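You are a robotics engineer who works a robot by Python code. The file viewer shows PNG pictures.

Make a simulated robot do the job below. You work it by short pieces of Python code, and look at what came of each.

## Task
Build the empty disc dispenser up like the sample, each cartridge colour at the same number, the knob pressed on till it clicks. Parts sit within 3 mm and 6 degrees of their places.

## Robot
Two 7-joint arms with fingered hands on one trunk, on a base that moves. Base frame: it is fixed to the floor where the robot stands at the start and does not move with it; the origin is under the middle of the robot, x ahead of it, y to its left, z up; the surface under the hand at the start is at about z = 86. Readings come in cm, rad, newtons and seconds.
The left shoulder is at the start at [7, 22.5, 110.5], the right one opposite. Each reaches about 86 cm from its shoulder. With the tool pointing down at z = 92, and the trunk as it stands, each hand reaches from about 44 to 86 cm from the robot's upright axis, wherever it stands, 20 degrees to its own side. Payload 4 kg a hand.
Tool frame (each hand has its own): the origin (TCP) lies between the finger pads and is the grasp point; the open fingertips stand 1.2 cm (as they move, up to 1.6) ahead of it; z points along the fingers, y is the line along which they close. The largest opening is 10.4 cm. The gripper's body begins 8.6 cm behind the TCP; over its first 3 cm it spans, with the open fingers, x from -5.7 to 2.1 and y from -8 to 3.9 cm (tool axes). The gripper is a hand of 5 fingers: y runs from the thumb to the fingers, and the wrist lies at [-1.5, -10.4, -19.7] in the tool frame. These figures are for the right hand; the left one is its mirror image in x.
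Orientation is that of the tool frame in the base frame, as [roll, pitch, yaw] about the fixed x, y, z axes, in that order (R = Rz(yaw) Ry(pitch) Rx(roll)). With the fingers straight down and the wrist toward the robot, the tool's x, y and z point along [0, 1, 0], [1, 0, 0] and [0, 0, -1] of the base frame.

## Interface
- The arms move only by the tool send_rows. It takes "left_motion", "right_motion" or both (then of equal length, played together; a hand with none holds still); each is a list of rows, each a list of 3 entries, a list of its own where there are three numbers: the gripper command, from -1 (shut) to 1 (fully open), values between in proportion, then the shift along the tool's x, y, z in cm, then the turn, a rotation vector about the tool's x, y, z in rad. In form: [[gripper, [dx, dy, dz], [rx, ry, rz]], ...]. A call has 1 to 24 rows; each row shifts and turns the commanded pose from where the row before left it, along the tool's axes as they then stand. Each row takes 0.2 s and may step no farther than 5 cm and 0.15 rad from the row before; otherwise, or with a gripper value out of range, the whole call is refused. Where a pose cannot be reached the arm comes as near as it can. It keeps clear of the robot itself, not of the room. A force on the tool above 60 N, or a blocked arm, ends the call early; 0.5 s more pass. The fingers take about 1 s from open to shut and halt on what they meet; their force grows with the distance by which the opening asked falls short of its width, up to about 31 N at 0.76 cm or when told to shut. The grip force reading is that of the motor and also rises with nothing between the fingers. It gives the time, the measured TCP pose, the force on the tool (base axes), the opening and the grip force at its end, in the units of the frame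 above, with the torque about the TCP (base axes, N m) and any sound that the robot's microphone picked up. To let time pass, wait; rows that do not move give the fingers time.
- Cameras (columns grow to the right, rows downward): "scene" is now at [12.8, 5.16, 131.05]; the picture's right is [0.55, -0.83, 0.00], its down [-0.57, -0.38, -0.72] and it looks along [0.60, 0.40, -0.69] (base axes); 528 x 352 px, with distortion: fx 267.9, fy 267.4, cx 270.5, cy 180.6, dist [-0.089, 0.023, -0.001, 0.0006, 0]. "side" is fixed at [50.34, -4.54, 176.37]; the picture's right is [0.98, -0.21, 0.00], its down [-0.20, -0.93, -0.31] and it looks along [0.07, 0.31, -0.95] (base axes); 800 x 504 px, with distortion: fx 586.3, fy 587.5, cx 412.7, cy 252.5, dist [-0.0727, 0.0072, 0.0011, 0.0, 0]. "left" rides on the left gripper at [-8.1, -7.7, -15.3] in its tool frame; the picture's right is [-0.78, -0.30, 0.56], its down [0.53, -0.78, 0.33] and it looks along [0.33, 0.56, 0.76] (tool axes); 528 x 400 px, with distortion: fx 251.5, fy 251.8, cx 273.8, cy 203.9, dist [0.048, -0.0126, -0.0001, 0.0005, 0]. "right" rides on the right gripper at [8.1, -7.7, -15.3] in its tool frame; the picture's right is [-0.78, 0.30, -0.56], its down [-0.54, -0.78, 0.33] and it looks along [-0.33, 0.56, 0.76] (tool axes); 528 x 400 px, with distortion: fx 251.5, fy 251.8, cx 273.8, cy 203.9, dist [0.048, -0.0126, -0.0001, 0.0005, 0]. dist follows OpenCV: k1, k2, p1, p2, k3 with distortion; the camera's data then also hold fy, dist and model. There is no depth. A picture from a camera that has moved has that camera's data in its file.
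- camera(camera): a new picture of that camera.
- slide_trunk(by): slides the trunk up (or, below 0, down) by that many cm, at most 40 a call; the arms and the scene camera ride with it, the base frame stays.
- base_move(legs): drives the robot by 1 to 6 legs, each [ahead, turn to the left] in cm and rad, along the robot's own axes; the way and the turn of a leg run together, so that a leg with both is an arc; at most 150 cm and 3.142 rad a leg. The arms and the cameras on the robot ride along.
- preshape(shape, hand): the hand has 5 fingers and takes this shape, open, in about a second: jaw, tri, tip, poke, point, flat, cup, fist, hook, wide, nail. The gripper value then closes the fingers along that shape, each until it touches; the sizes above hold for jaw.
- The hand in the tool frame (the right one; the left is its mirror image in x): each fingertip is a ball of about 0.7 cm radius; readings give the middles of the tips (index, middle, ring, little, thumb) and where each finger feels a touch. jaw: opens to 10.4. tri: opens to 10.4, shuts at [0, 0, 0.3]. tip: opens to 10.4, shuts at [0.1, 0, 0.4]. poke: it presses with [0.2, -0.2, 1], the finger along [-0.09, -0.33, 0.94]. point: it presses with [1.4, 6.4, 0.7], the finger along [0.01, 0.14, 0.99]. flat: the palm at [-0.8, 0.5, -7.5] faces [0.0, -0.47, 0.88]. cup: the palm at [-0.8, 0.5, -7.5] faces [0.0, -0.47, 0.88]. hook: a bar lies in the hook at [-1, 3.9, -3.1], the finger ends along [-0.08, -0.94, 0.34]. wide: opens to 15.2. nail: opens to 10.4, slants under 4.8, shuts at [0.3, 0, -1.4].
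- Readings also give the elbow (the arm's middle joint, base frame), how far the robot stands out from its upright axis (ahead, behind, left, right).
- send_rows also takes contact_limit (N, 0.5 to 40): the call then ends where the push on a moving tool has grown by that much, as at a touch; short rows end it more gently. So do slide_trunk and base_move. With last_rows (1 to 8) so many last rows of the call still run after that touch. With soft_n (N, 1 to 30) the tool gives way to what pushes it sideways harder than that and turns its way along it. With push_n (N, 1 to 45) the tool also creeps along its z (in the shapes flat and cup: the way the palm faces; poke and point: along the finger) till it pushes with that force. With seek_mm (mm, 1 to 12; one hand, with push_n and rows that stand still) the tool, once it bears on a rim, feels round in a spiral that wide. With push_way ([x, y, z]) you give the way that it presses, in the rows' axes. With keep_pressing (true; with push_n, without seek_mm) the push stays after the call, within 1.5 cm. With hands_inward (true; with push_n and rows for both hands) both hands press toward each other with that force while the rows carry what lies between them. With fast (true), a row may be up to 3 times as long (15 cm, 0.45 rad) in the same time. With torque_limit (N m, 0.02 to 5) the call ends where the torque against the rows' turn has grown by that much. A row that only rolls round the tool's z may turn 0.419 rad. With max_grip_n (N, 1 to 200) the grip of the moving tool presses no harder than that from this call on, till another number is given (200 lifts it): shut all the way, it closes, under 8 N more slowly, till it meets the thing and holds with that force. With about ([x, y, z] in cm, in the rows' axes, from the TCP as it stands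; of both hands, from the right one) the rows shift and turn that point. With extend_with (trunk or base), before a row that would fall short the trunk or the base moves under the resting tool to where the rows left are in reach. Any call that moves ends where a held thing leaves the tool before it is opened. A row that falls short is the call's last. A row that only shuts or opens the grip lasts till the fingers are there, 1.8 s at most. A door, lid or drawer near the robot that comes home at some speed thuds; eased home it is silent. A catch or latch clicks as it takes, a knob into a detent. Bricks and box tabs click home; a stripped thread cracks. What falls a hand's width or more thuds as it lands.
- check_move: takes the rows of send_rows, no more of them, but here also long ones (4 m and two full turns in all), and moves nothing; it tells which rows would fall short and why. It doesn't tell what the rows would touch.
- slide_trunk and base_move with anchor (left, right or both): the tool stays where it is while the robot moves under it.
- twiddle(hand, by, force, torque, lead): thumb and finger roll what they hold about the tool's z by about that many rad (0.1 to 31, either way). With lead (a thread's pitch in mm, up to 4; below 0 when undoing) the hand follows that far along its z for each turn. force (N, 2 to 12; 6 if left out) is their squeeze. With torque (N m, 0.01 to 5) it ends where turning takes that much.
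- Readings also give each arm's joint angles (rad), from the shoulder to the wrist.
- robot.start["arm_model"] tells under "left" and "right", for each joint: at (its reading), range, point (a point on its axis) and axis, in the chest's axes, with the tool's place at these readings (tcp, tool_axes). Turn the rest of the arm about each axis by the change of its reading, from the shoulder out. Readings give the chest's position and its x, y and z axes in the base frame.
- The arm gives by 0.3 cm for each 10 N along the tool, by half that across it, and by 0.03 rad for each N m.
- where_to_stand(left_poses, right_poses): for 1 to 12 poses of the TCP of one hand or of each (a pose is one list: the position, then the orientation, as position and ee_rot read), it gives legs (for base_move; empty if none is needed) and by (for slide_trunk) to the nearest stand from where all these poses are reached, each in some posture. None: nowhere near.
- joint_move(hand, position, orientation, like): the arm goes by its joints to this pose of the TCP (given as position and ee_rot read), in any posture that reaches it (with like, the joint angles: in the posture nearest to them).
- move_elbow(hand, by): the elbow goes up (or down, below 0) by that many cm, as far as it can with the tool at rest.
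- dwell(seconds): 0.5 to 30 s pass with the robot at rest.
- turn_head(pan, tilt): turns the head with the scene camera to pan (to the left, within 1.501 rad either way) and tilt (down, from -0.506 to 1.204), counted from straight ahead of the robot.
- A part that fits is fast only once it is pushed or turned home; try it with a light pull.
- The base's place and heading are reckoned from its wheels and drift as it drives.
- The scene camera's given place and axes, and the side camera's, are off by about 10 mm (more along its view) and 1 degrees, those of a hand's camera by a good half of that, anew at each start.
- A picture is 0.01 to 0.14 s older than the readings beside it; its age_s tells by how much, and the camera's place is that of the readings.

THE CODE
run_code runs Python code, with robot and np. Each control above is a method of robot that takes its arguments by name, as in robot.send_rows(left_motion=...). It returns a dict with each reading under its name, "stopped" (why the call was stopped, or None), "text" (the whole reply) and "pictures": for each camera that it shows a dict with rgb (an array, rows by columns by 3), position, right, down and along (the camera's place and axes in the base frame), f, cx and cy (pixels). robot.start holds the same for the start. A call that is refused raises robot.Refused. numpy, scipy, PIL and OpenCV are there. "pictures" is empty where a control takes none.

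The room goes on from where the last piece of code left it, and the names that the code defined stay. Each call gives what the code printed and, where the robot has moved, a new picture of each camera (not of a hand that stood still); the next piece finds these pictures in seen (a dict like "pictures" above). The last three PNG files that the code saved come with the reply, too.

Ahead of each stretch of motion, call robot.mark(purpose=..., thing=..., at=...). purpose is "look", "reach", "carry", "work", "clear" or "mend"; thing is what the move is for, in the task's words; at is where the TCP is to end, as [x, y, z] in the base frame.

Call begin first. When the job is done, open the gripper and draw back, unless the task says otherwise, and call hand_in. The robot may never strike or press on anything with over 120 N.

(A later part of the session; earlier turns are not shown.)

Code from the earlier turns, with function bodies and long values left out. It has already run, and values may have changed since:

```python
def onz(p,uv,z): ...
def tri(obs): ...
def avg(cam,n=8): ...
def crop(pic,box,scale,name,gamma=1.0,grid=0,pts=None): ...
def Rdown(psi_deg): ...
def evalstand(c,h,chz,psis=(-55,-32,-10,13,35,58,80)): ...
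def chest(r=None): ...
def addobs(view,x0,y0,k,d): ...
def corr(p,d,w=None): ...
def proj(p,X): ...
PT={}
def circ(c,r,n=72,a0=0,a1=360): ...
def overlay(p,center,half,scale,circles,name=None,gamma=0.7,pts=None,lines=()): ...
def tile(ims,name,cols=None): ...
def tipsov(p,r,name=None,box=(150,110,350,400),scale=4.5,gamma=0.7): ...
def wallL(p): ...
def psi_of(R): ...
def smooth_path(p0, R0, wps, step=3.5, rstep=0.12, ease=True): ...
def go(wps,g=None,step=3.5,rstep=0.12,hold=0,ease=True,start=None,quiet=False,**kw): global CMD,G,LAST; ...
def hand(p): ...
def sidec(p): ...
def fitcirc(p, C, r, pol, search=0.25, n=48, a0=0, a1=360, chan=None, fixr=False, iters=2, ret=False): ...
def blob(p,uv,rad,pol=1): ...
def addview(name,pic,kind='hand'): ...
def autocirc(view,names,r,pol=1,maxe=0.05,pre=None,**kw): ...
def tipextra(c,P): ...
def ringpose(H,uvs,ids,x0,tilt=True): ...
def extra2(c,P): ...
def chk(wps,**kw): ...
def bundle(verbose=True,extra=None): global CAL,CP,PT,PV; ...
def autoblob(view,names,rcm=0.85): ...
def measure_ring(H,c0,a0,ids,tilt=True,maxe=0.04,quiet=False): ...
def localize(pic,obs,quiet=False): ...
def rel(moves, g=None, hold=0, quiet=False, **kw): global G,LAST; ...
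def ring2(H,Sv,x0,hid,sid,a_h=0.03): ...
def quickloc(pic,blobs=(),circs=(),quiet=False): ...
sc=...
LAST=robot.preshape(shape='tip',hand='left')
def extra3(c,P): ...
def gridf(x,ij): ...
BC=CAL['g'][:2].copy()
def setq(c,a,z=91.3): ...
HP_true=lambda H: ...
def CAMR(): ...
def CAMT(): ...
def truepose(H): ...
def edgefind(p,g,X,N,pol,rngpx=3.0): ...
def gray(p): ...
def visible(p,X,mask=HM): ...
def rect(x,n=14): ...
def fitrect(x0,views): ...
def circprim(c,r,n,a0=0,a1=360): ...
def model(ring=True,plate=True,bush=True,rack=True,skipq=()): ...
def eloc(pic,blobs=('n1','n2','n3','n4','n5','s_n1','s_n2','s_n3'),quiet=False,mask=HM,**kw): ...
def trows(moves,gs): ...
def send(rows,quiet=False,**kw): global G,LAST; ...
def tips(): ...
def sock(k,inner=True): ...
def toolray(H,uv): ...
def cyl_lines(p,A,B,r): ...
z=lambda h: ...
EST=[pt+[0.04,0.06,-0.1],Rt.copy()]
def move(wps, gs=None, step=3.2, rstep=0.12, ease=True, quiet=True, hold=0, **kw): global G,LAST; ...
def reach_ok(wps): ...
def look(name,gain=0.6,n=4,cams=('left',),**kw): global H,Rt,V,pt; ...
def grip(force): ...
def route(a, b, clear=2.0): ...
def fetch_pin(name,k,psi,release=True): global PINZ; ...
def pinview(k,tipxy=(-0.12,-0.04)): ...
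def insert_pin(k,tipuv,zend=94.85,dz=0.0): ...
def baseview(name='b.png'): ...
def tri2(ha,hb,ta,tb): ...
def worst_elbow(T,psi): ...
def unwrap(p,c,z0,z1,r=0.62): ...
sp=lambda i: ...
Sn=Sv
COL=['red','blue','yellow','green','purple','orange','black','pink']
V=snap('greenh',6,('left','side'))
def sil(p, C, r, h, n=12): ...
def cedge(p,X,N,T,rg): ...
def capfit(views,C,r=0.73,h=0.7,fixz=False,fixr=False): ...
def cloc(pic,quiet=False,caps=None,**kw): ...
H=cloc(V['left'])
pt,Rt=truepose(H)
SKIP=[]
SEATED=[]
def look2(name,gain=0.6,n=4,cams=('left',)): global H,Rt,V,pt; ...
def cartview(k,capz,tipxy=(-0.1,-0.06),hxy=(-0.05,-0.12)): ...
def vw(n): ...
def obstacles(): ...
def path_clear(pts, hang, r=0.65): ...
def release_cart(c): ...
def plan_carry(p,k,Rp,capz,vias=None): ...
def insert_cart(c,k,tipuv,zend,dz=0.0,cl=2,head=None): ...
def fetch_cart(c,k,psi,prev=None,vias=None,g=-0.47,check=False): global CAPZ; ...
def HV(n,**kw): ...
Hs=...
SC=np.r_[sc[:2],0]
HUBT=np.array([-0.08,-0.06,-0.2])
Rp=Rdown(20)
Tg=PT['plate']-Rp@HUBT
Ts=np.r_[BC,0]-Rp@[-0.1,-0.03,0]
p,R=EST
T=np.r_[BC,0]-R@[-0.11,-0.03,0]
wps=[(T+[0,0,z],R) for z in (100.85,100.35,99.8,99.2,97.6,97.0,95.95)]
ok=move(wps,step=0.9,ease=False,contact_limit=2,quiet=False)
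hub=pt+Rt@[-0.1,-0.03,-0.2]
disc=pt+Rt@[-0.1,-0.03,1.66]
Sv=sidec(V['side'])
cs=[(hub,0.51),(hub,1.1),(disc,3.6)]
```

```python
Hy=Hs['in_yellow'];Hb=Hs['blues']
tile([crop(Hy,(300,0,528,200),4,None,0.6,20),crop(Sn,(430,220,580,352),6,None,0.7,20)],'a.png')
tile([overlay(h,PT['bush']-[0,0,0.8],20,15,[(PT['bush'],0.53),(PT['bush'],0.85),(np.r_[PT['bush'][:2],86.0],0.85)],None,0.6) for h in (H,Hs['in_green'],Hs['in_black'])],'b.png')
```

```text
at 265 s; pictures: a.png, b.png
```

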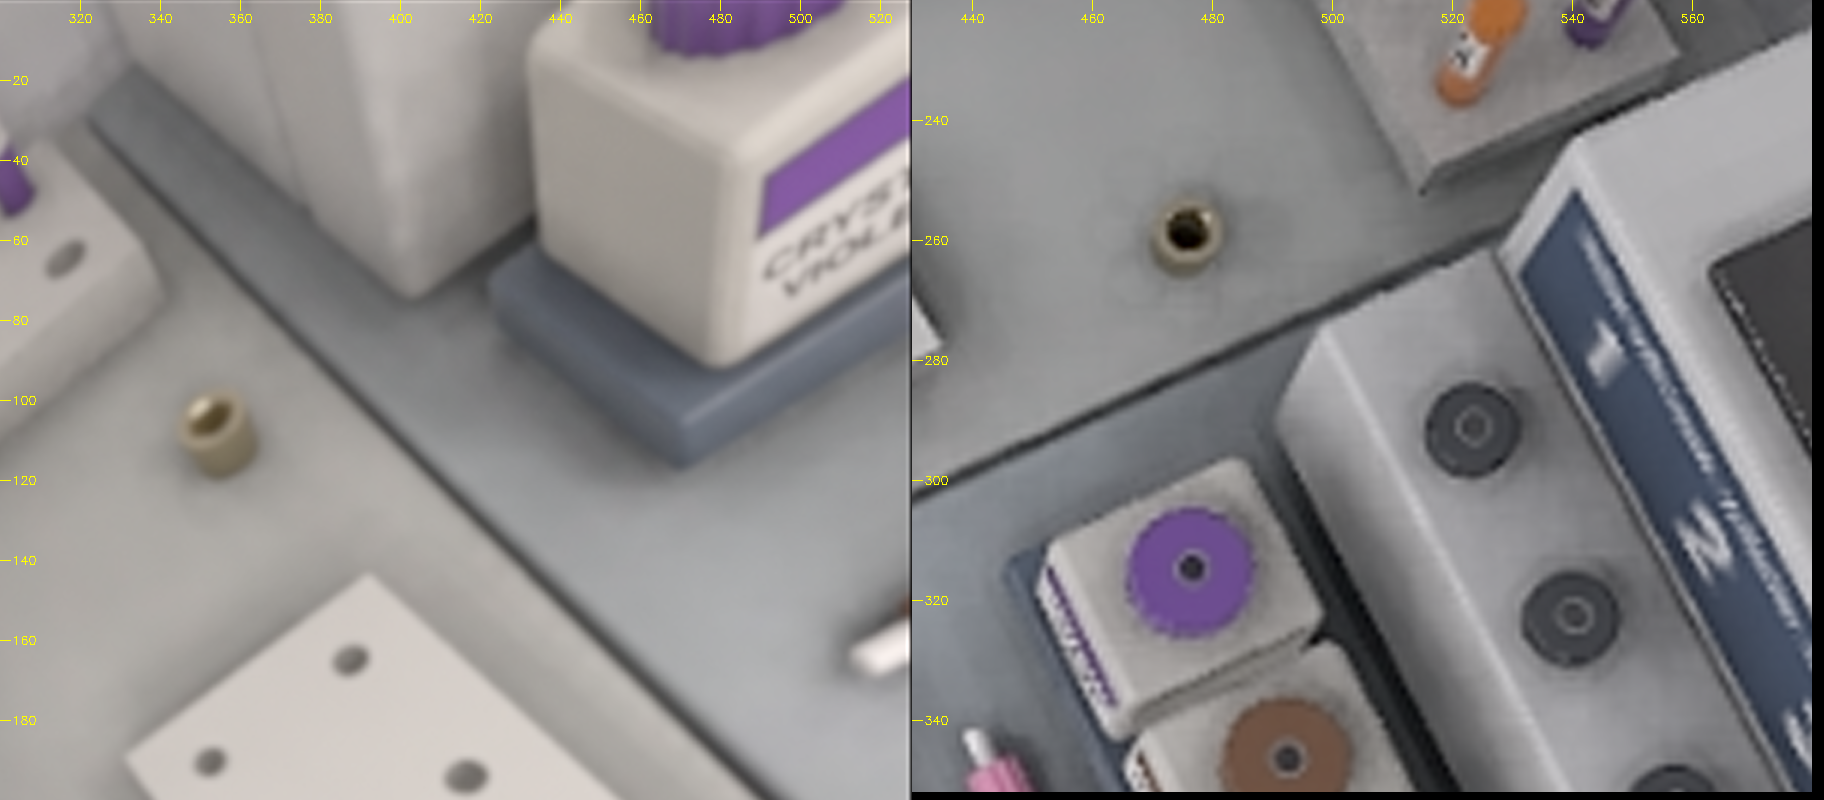

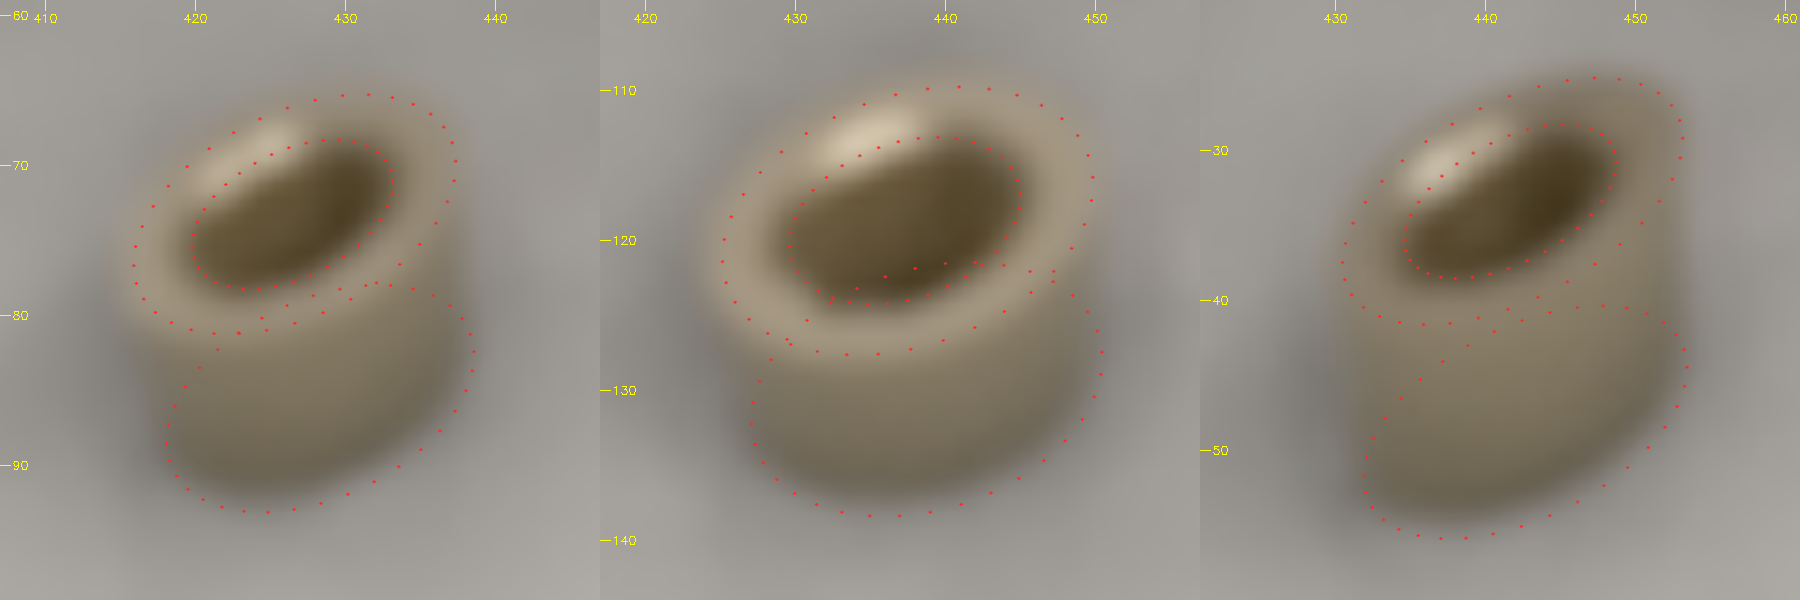

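```python
print('bottle cap',tri([(Sn,(476.5,314.7)),(Hs['yellows'],(487,31.5))]))
print('step corner at z 94',onz(Sn,(498.5,274),94).round(1),'foot',onz(Hy,(403,74),86.1).round(1))
# knob: silhouette fit of its head
kv=[Hs['in_red'],Hs['reds'],Hs['in_black'],Hs['blacks'],Hs['purples'],Sn]
X0,e=tri([(Hs['in_red'],(304.5,112.5)),(Hs['in_black'],(265.3,177.3)),(Hs['purples'],(285.0,215.3)),(Sn,(407,153))]);print(X0.round(2),e)
def knobcs(C):  # C: top centre
    return [(C,1.35),(C-[0,0,0.35],1.7),(C-[0,0,1.4],1.7),(np.r_[C[:2],86.1],0.9)]
tile([overlay(h,X0-[0,0,1],22,13.5,knobcs(X0),None,0.45) for h in kv],'a.png',3)
```

```text
bottle cap (array([62.63117387,  9.93159581, 94.68784518]), [0.01, 0.01])
step corner at z 94 [[67.4 15.3 94. ]] foot [[67.7 14.8 86.1]]
[58.86 40.11 89.09] [0.09, 0.04, 0.02, 0.06]
at 265 s; pictures: a.png
```

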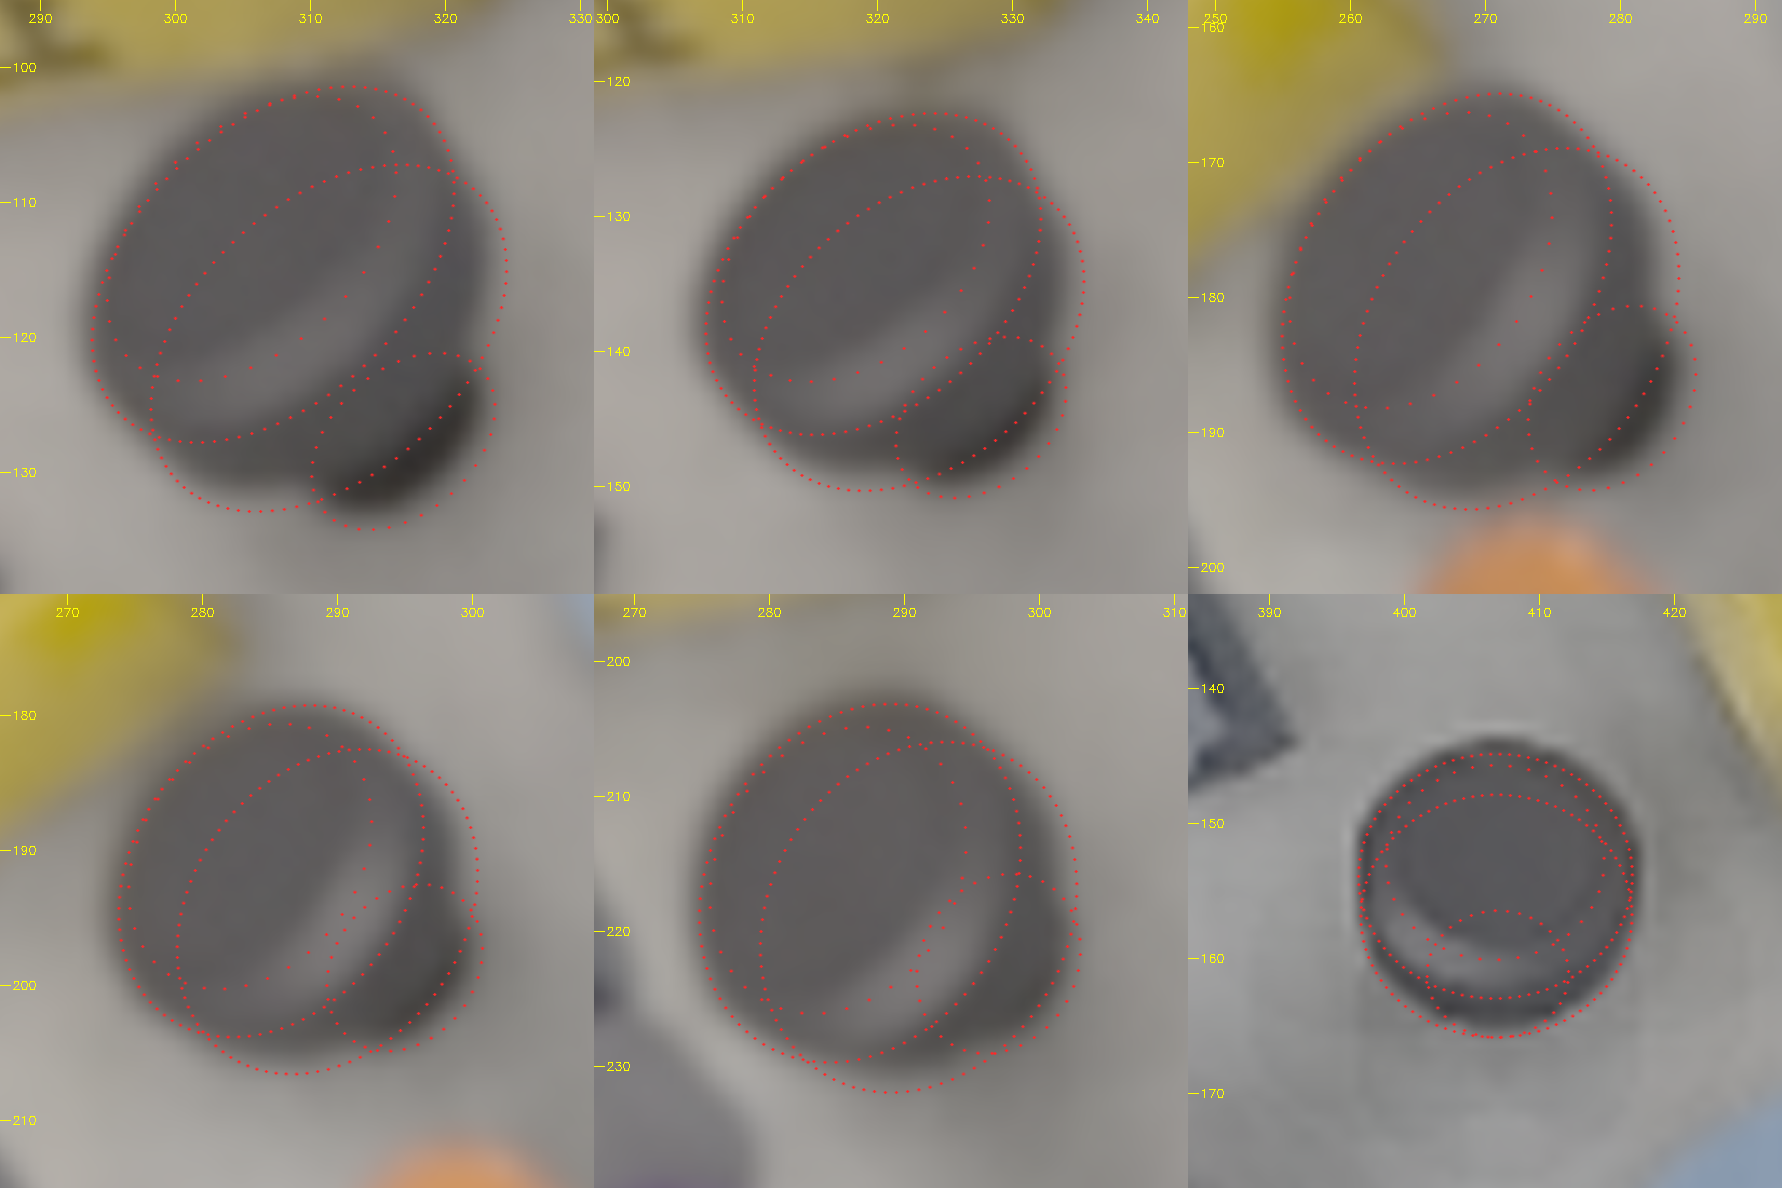

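```python
PT['knob']=np.array([58.86,40.13,89.25])
p,R=EST;robot.mark(purpose='clear',thing='blue plate',at=[p[0],p[1],100.4])
send([[-0.47,[0,0,0],[0,0,0]],[-0.40,[0,0,0],[0,0,0]]],quiet=True)
ok=move([(p+[0,0,1.2],R),(np.r_[p[:2],100.3],R)],ease=False)
BUT=np.array([-0.06,-0.03,-0.03]);Rp=Rdown(18);Tg=PT['bush']-Rp@BUT
robot.mark(purpose='reach',thing='brass bush',at=Tg.tolist())
wps=[(np.r_[55,27.7,100.3],Rp),(np.r_[Tg[:2]+[-2.5,1.7],97],Rp),(Tg+[0,0,4.5],Rp),(Tg+[0,0,1.7],Rp),(Tg+[0,0,0.12],Rp)]
if ok and reach_ok(wps):ok=move(wps,[None,-0.35,None,None,None],quiet=False)
look('bushg',0.5,6,('left','side'),skipq=SKIP,plate=False);print('bush in tool',(Rt.T@(PT['bush']-pt)).round(2))
overlay(H,(285,255),50,9,[(PT['bush'],0.53),(PT['bush'],0.9)],'a.png',0.6)
Sv=sidec(V['side']);overlay(Sv,np.r_[BC,93],48,10,[(np.r_[BC,95.9],1.1),(np.r_[BC,94.1],3.6)]+[(sock(k,False)+[0,0,95.25],0.7) for k in range(1,9)],'b.png',0.6);
```

```text
t 270.3 stopped None pos [66.11, 20.2, 87.77] rot [-3.14, 0.002, 1.882] F [-0.7, -0.5, -1.1] T [-0.01, 0.01, -0.01] open 3.4 grip 0.1
  q [1.131, 1.096, -1.717, 1.48, 0.63, -0.728, 1.389] elbow [32.4, 31.03, 123.88] wall 19.6 chest [4.61, -17.24, 131.36]
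eloc d [ 0.014  0.05   0.074 -0.001  0.    -0.   ] edges 8 / 9 blobs {}
bushg true [66.02 20.29 87.77] true-est [0.12 0.05 0.01] [ 0.    0.1  -0.06] q [1.131, 1.096, -1.717, 1.48, 0.63, -0.728, 1.389] wall 19.6
bush in tool [-0.07 -0.16  0.1 ]
at 270 s; pictures: scene, left, side, a.png, b.png
```

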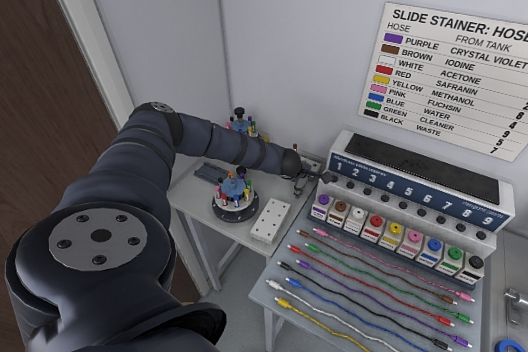

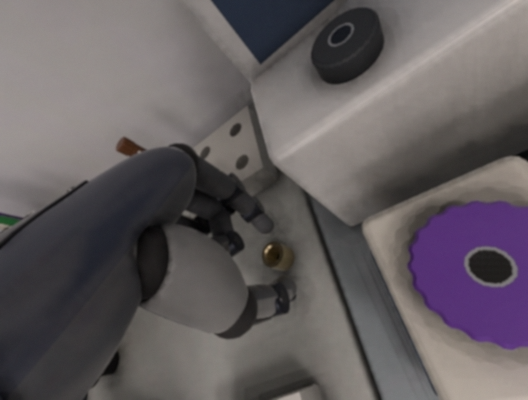

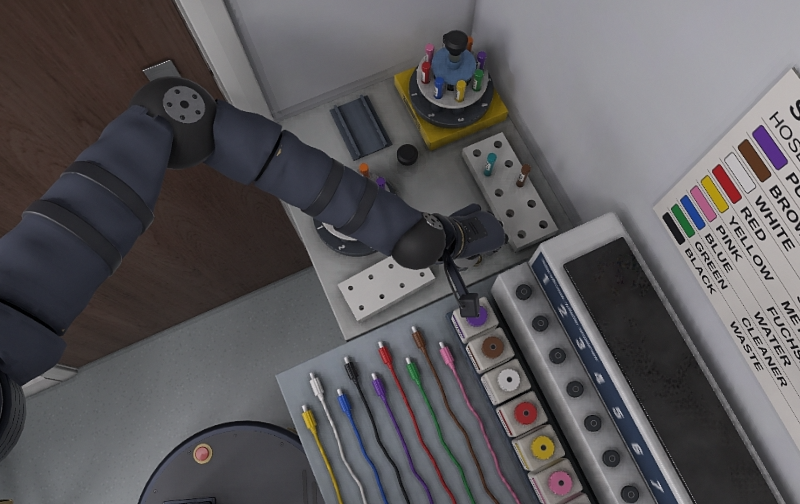

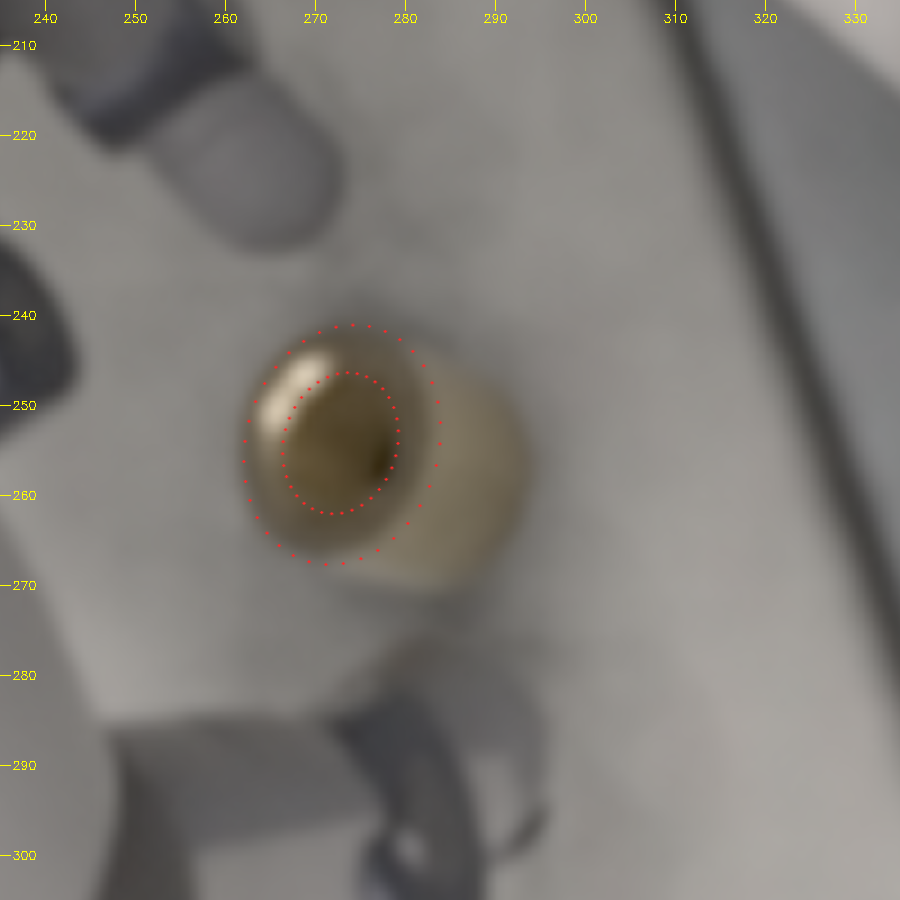

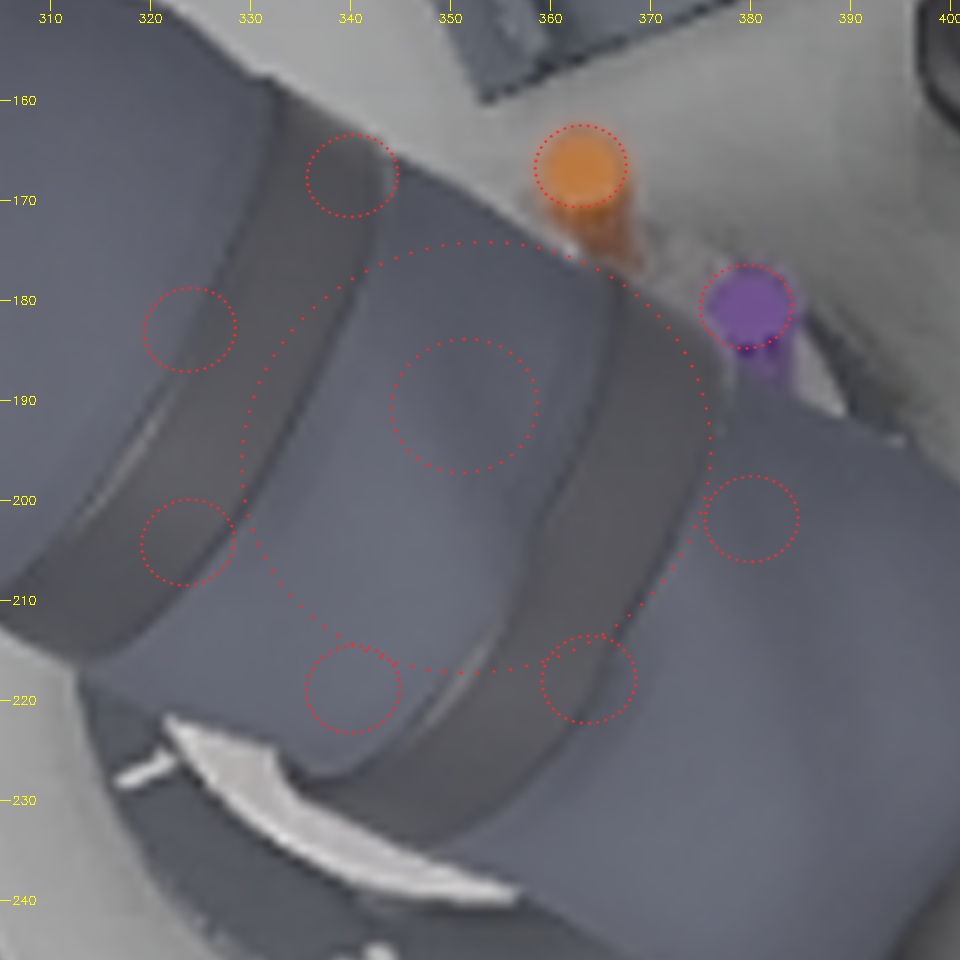

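```python
p,R=EST
move([(p+Rt@[0,-0.06,0.22],R)],[-0.44],ease=False)
ok=grip(6)
p,R=EST;Ts=np.r_[BC,0]-Rp@[-0.08,-0.05,0];u=Ts[:2]-p[:2];u/=np.linalg.norm(u)
robot.mark(purpose='carry',thing='brass bush onto the post',at=[Ts[0],Ts[1],97.4])
wps=[(p+[0,0,1],R),(p+[0,0,3.5],R),(np.r_[p[:2]+1.5*u,96.5],Rp),(np.r_[p[:2]+5*u,100.0],Rp),(np.r_[p[:2]+10*u,101.4],Rp),(np.r_[Ts[:2]-1.2*u,101.4],Rp),(Ts+[0,0,100.55],Rp)]
if ok and reach_ok(wps):ok=move(wps,quiet=False)
look('bushs',0.6,6,('left','side'),skipq=SKIP,plate=False,bush=False);print(LAST.get('left_touch'),(Rt.T@(np.r_[BC,98.45]-pt)).round(2))
top=pt+Rt@[-0.08,-0.05,-0.12];bot=pt+Rt@[-0.08,-0.05,1.38];Sv=sidec(V['side']);cs=[(top,0.53),(top,0.9),(bot,0.9),(np.r_[BC,95.9],1.1),(np.r_[BC,94.1],3.6)]
tile([overlay(H,(292,258),45,10,cs,None,0.6),overlay(Sv,np.r_[BC,97.5],30,15,cs,None,0.6)],'a.png')
```

```text
grip 1.29 6.2 [[0.0, 0.62, 0.41], None, None, None, [-0.07, -0.95, 0.28]] [0.06, 0.23, -0.03]
t 275.5 stopped None pos [48.62, 32.28, 100.59] rot [-3.141, 0.004, 1.883] F [-0.6, -0.8, -0.5] T [0.0, 0.03, 0.01] open 1.27 grip 6.0
  q [1.311, 1.864, -1.73, 2.037, 0.883, -0.703, 0.969] elbow [10.3, 37.15, 132.53] wall 8.7 chest [4.66, -17.08, 130.91]
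eloc d [ 0.018 -0.008 -0.066  0.     0.    -0.001] edges 134 / 141 blobs {'n2': 0.4, 'n3': 0.3, 's_n3': 0.1}
bushs true [ 48.58  32.07 100.55] true-est [-0.15 -0.13  0.  ] [-0.14 -0.07 -0.1 ] q [1.311, 1.864, -1.73, 2.037, 0.883, -0.703, 0.969] wall 8.7
[[-0.1, 0.79, 0.34], None, None, None, [-0.05, -1.02, 0.27]] [0.01 0.13 2.1 ]
at 275 s; pictures: scene, left, side, a.png
```

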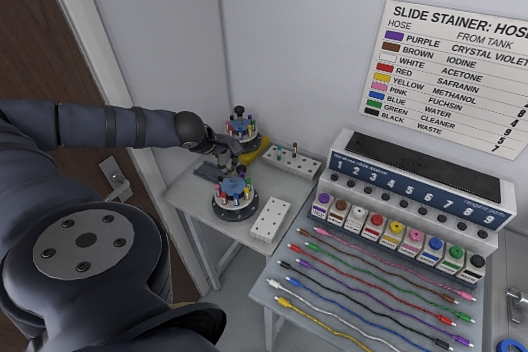

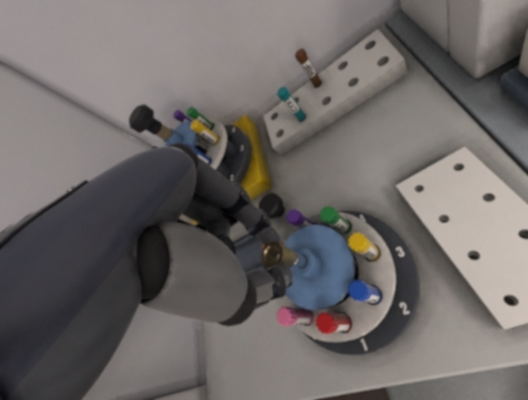

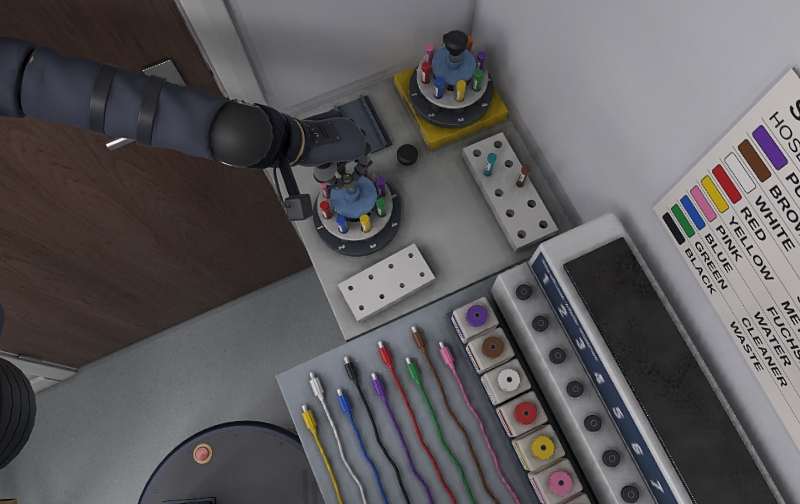

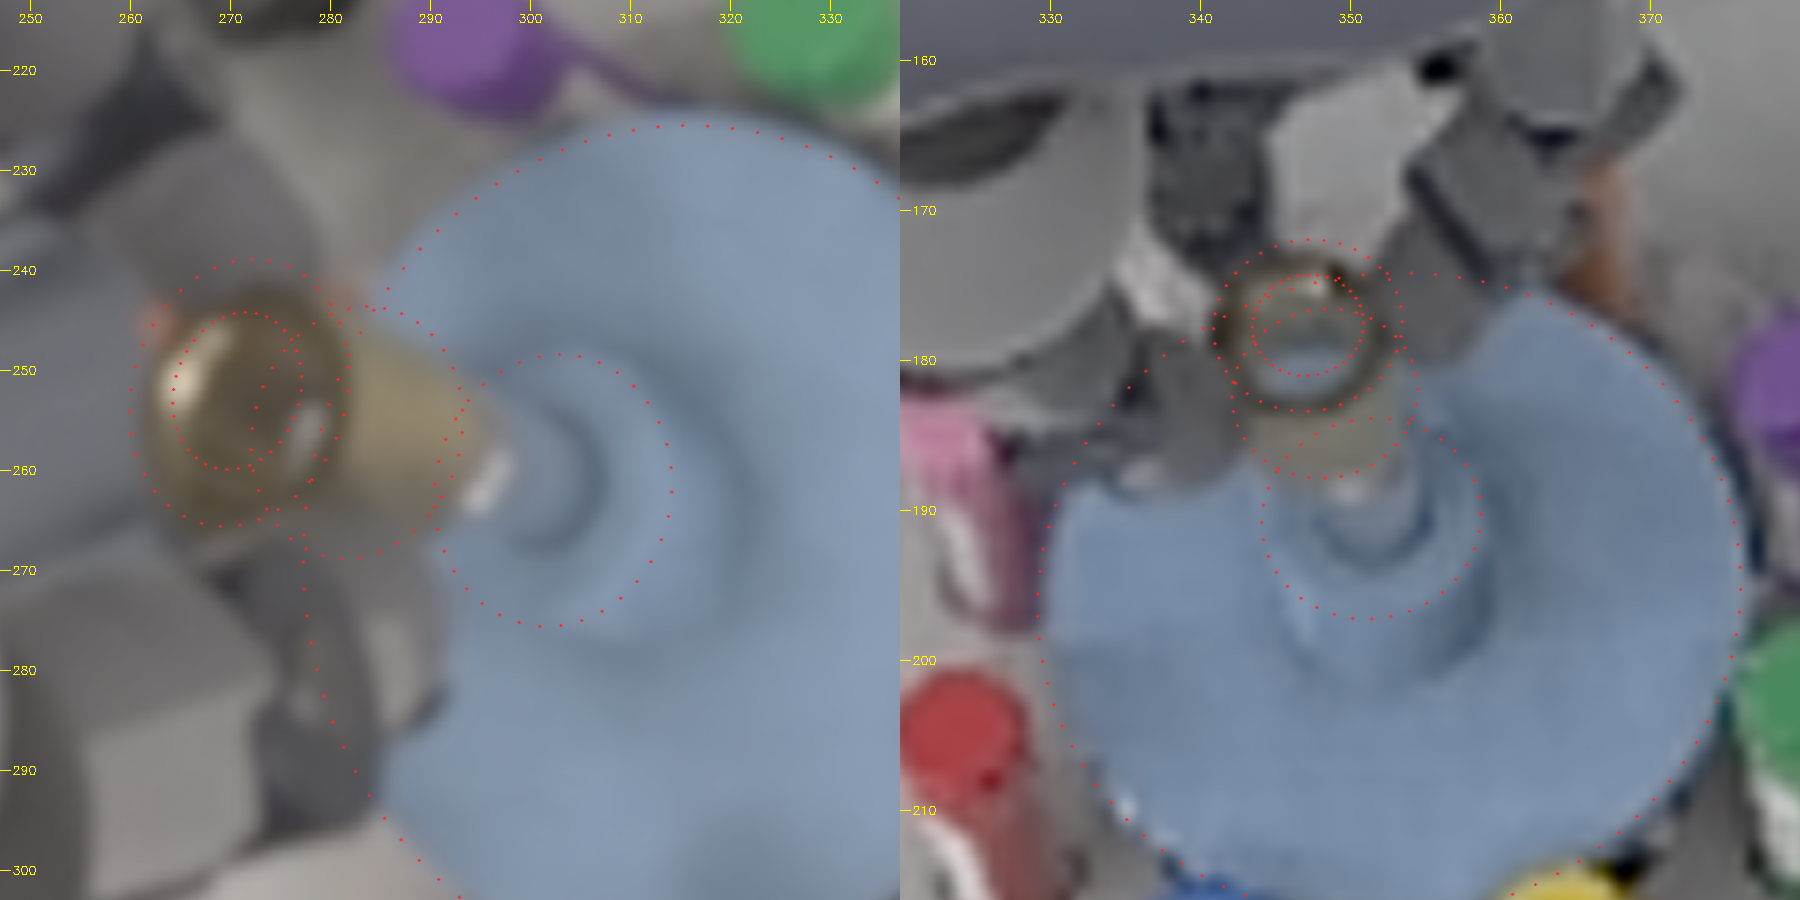

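```python
hd,tp=tri2((271.7,254.2),(346.7,178.2),(282.6,257.0),(347.9,182.3))
o_,d_=toolray(H,(271.7,254.2));top=o_+d_*(-0.03-o_[2])/d_[2];print(top.round(2))
b=0.5*(top+hd);p,R=EST;T=np.r_[BC,0]-R@[b[0],b[1],0];T[2]=0;print('shift',(T-p)[:2].round(2))
robot.mark(purpose='work',thing='brass bush down the post',at=[T[0],T[1],97.5])
wps=[(T+[0,0,z],R) for z in (100.2,99.7,99.1,98.5,97.55)]
ok=move(wps,step=0.9,ease=False,contact_limit=2,quiet=False)
look('bushin',0.6,6,('left','side'),skipq=SKIP,plate=False,bush=False);print(LAST.get('left_touch'),(Rt.T@(np.r_[BC,97.4]-pt)).round(2))
Sv=sidec(V['side']);cs=[(np.r_[BC,97.4],0.87),(np.r_[BC,95.9],0.87),(np.r_[BC,95.9],1.1)]
tile([overlay(H,(280,255),40,11,cs,None,0.6),overlay(Sv,np.r_[BC,97],22,20,cs,None,0.6)],'a.png')
```

```text
head [ 0.01 -0.12  0.12] [0.01, 0.01]
tip [-0.04 -0.1   1.44] [0.0, 0.0]
[-0.06 -0.19 -0.03]
shift [0.21 0.06]
t 277.2 stopped None pos [48.87, 32.36, 97.45] rot [-3.14, 0.002, 1.883] F [-0.3, 0.1, -0.3] T [0.02, 0.01, 0.0] open 1.24 grip 5.9
  q [1.288, 1.812, -1.805, 1.986, 0.778, -0.635, 1.07] elbow [11.93, 37.2, 132.33] wall 9.0 chest [4.66, -17.09, 130.91]
eloc d [ 0.09  -0.039 -0.019 -0.001  0.    -0.001] edges 131 / 138 blobs {'n2': 0.4, 'n3': 0.2, 's_n3': 0.1}
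bushin true [48.85 32.26 97.47] true-est [ 0.01  0.08 -0.08] [-0.19  0.07 -0.01] q [1.288, 1.812, -1.805, 1.986, 0.778, -0.635, 1.07] wall 9.0
[[-0.05, 0.66, 0.38], None, None, None, [-0.15, -0.88, 0.24]] [-0.1  -0.18  0.07]
at 277 s; pictures: scene, left, side, a.png
```

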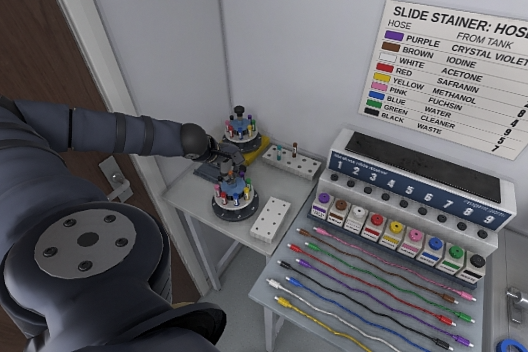

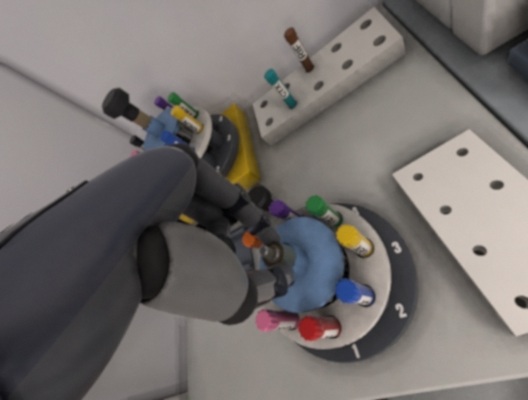

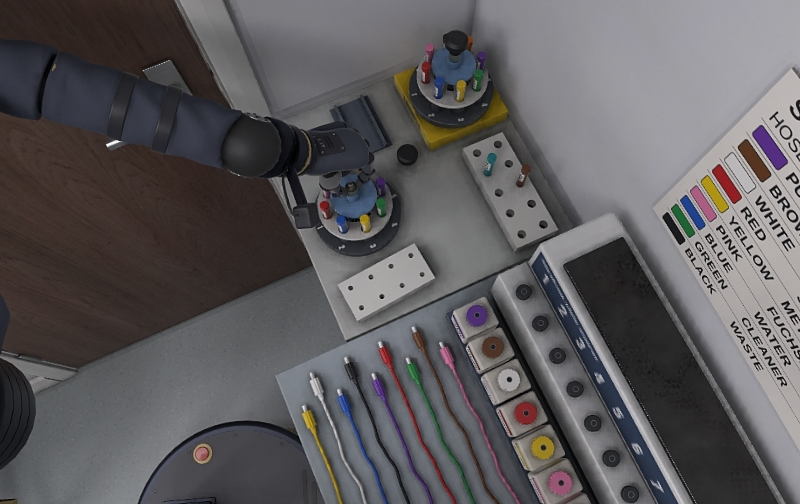

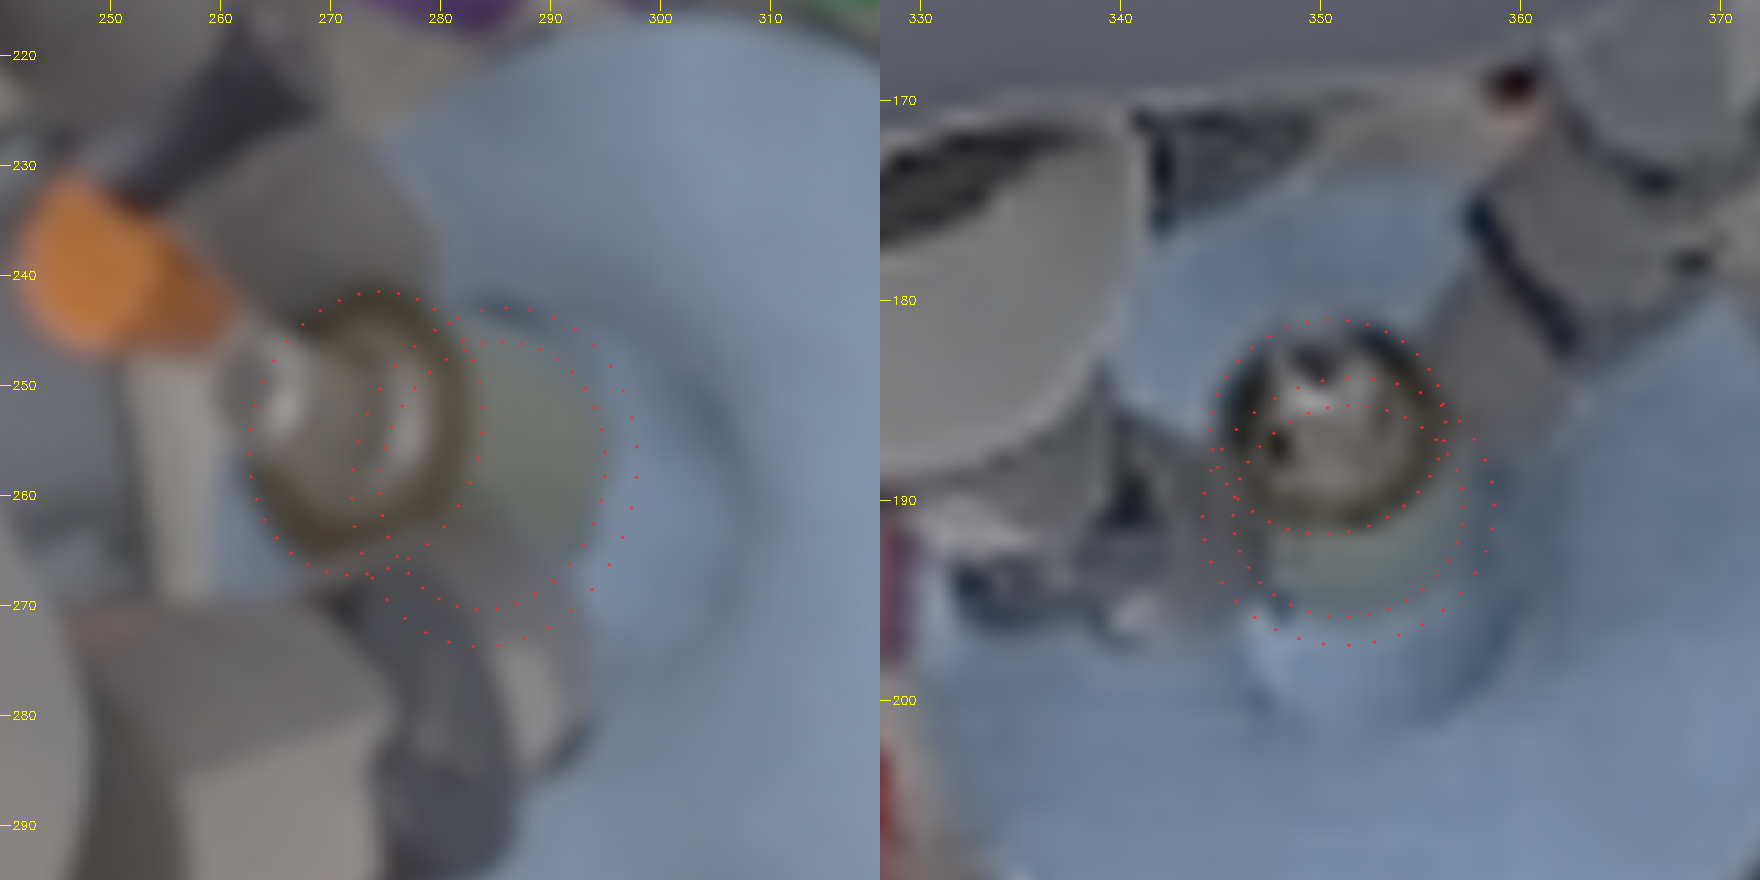

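```python
Sv=sidec(avg('side',8))
print('platform corner',onz(Sv,(430.5,140.5),89.1).round(1),'foot',onz(Sv,(430.5,149.5),86.1).round(1),'left end',onz(Sv,(394,77),89.1).round(1))
print('stand corner',onz(Sv,(391,144),86.3).round(1),onz(Sv,(353.5,160),86.3).round(1),onz(Sv,(386,139),87.7).round(1))
def rgbat(p,X):
    u,v=np.round(proj(p,X)[0]).astype(int);return p['rgb'][v-1:v+2,u-1:u+2].mean((0,1)).round()
for k in range(1,9):
    a=np.radians(sc[2]+45*(k-1));Xs=np.r_[sc[:2]+4.6*np.array([np.cos(a),np.sin(a)]),98.25]
    print(k,COL[k-1],'sample',rgbat(Sv,Xs),'ours',rgbat(sidec(vw('greenh')['side']),PT[COL[k-1]]) if k!=4 and k!=8 else rgbat(Sn,PT[COL[k-1]]))
print('teal',rgbat(Sv,PT['teal']),'brown',rgbat(Sv,PT['brown']))
tile([crop(Sv,(385,20,515,150),7,None,0.6,20),crop(Sv,(295,145,425,275),7,None,0.6,20)],'a.png')
tile([overlay(Hs[n],SC+[0,0,96],60,7.5,[],None,0.6) for n in ('purples','in_purple')],'b.png')
```

```text
platform corner [[63.3 41.5 89.1]] foot [[63.3 41.4 86.1]] left end [[59.8 55.2 89.1]]
stand corner [[56.8 43.8 86.3]] [[49.9 42.2 86.3]] [[56.1 44.2 87.7]]
1 red sample [110.  30.  33.] ours [116.  30.  34.]
2 blue sample [ 31.  55. 115.] ours [ 31.  54. 111.]
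3 yellow sample [142. 117.  24.] ours [143. 117.  26.]
4 green sample [34. 84. 48.] ours [32. 83. 47.]
5 purple sample [63. 39. 93.] ours [63. 39. 93.]
6 orange sample [105.  58.  33.] ours [138.  68.  28.]
7 black sample [30. 30. 32.] ours [27. 27. 30.]
8 pink sample [138.  75. 102.] ours [139.  75. 103.]
teal [29. 85. 92.] brown [69. 45. 34.]
at 277 s; pictures: a.png, b.png
```

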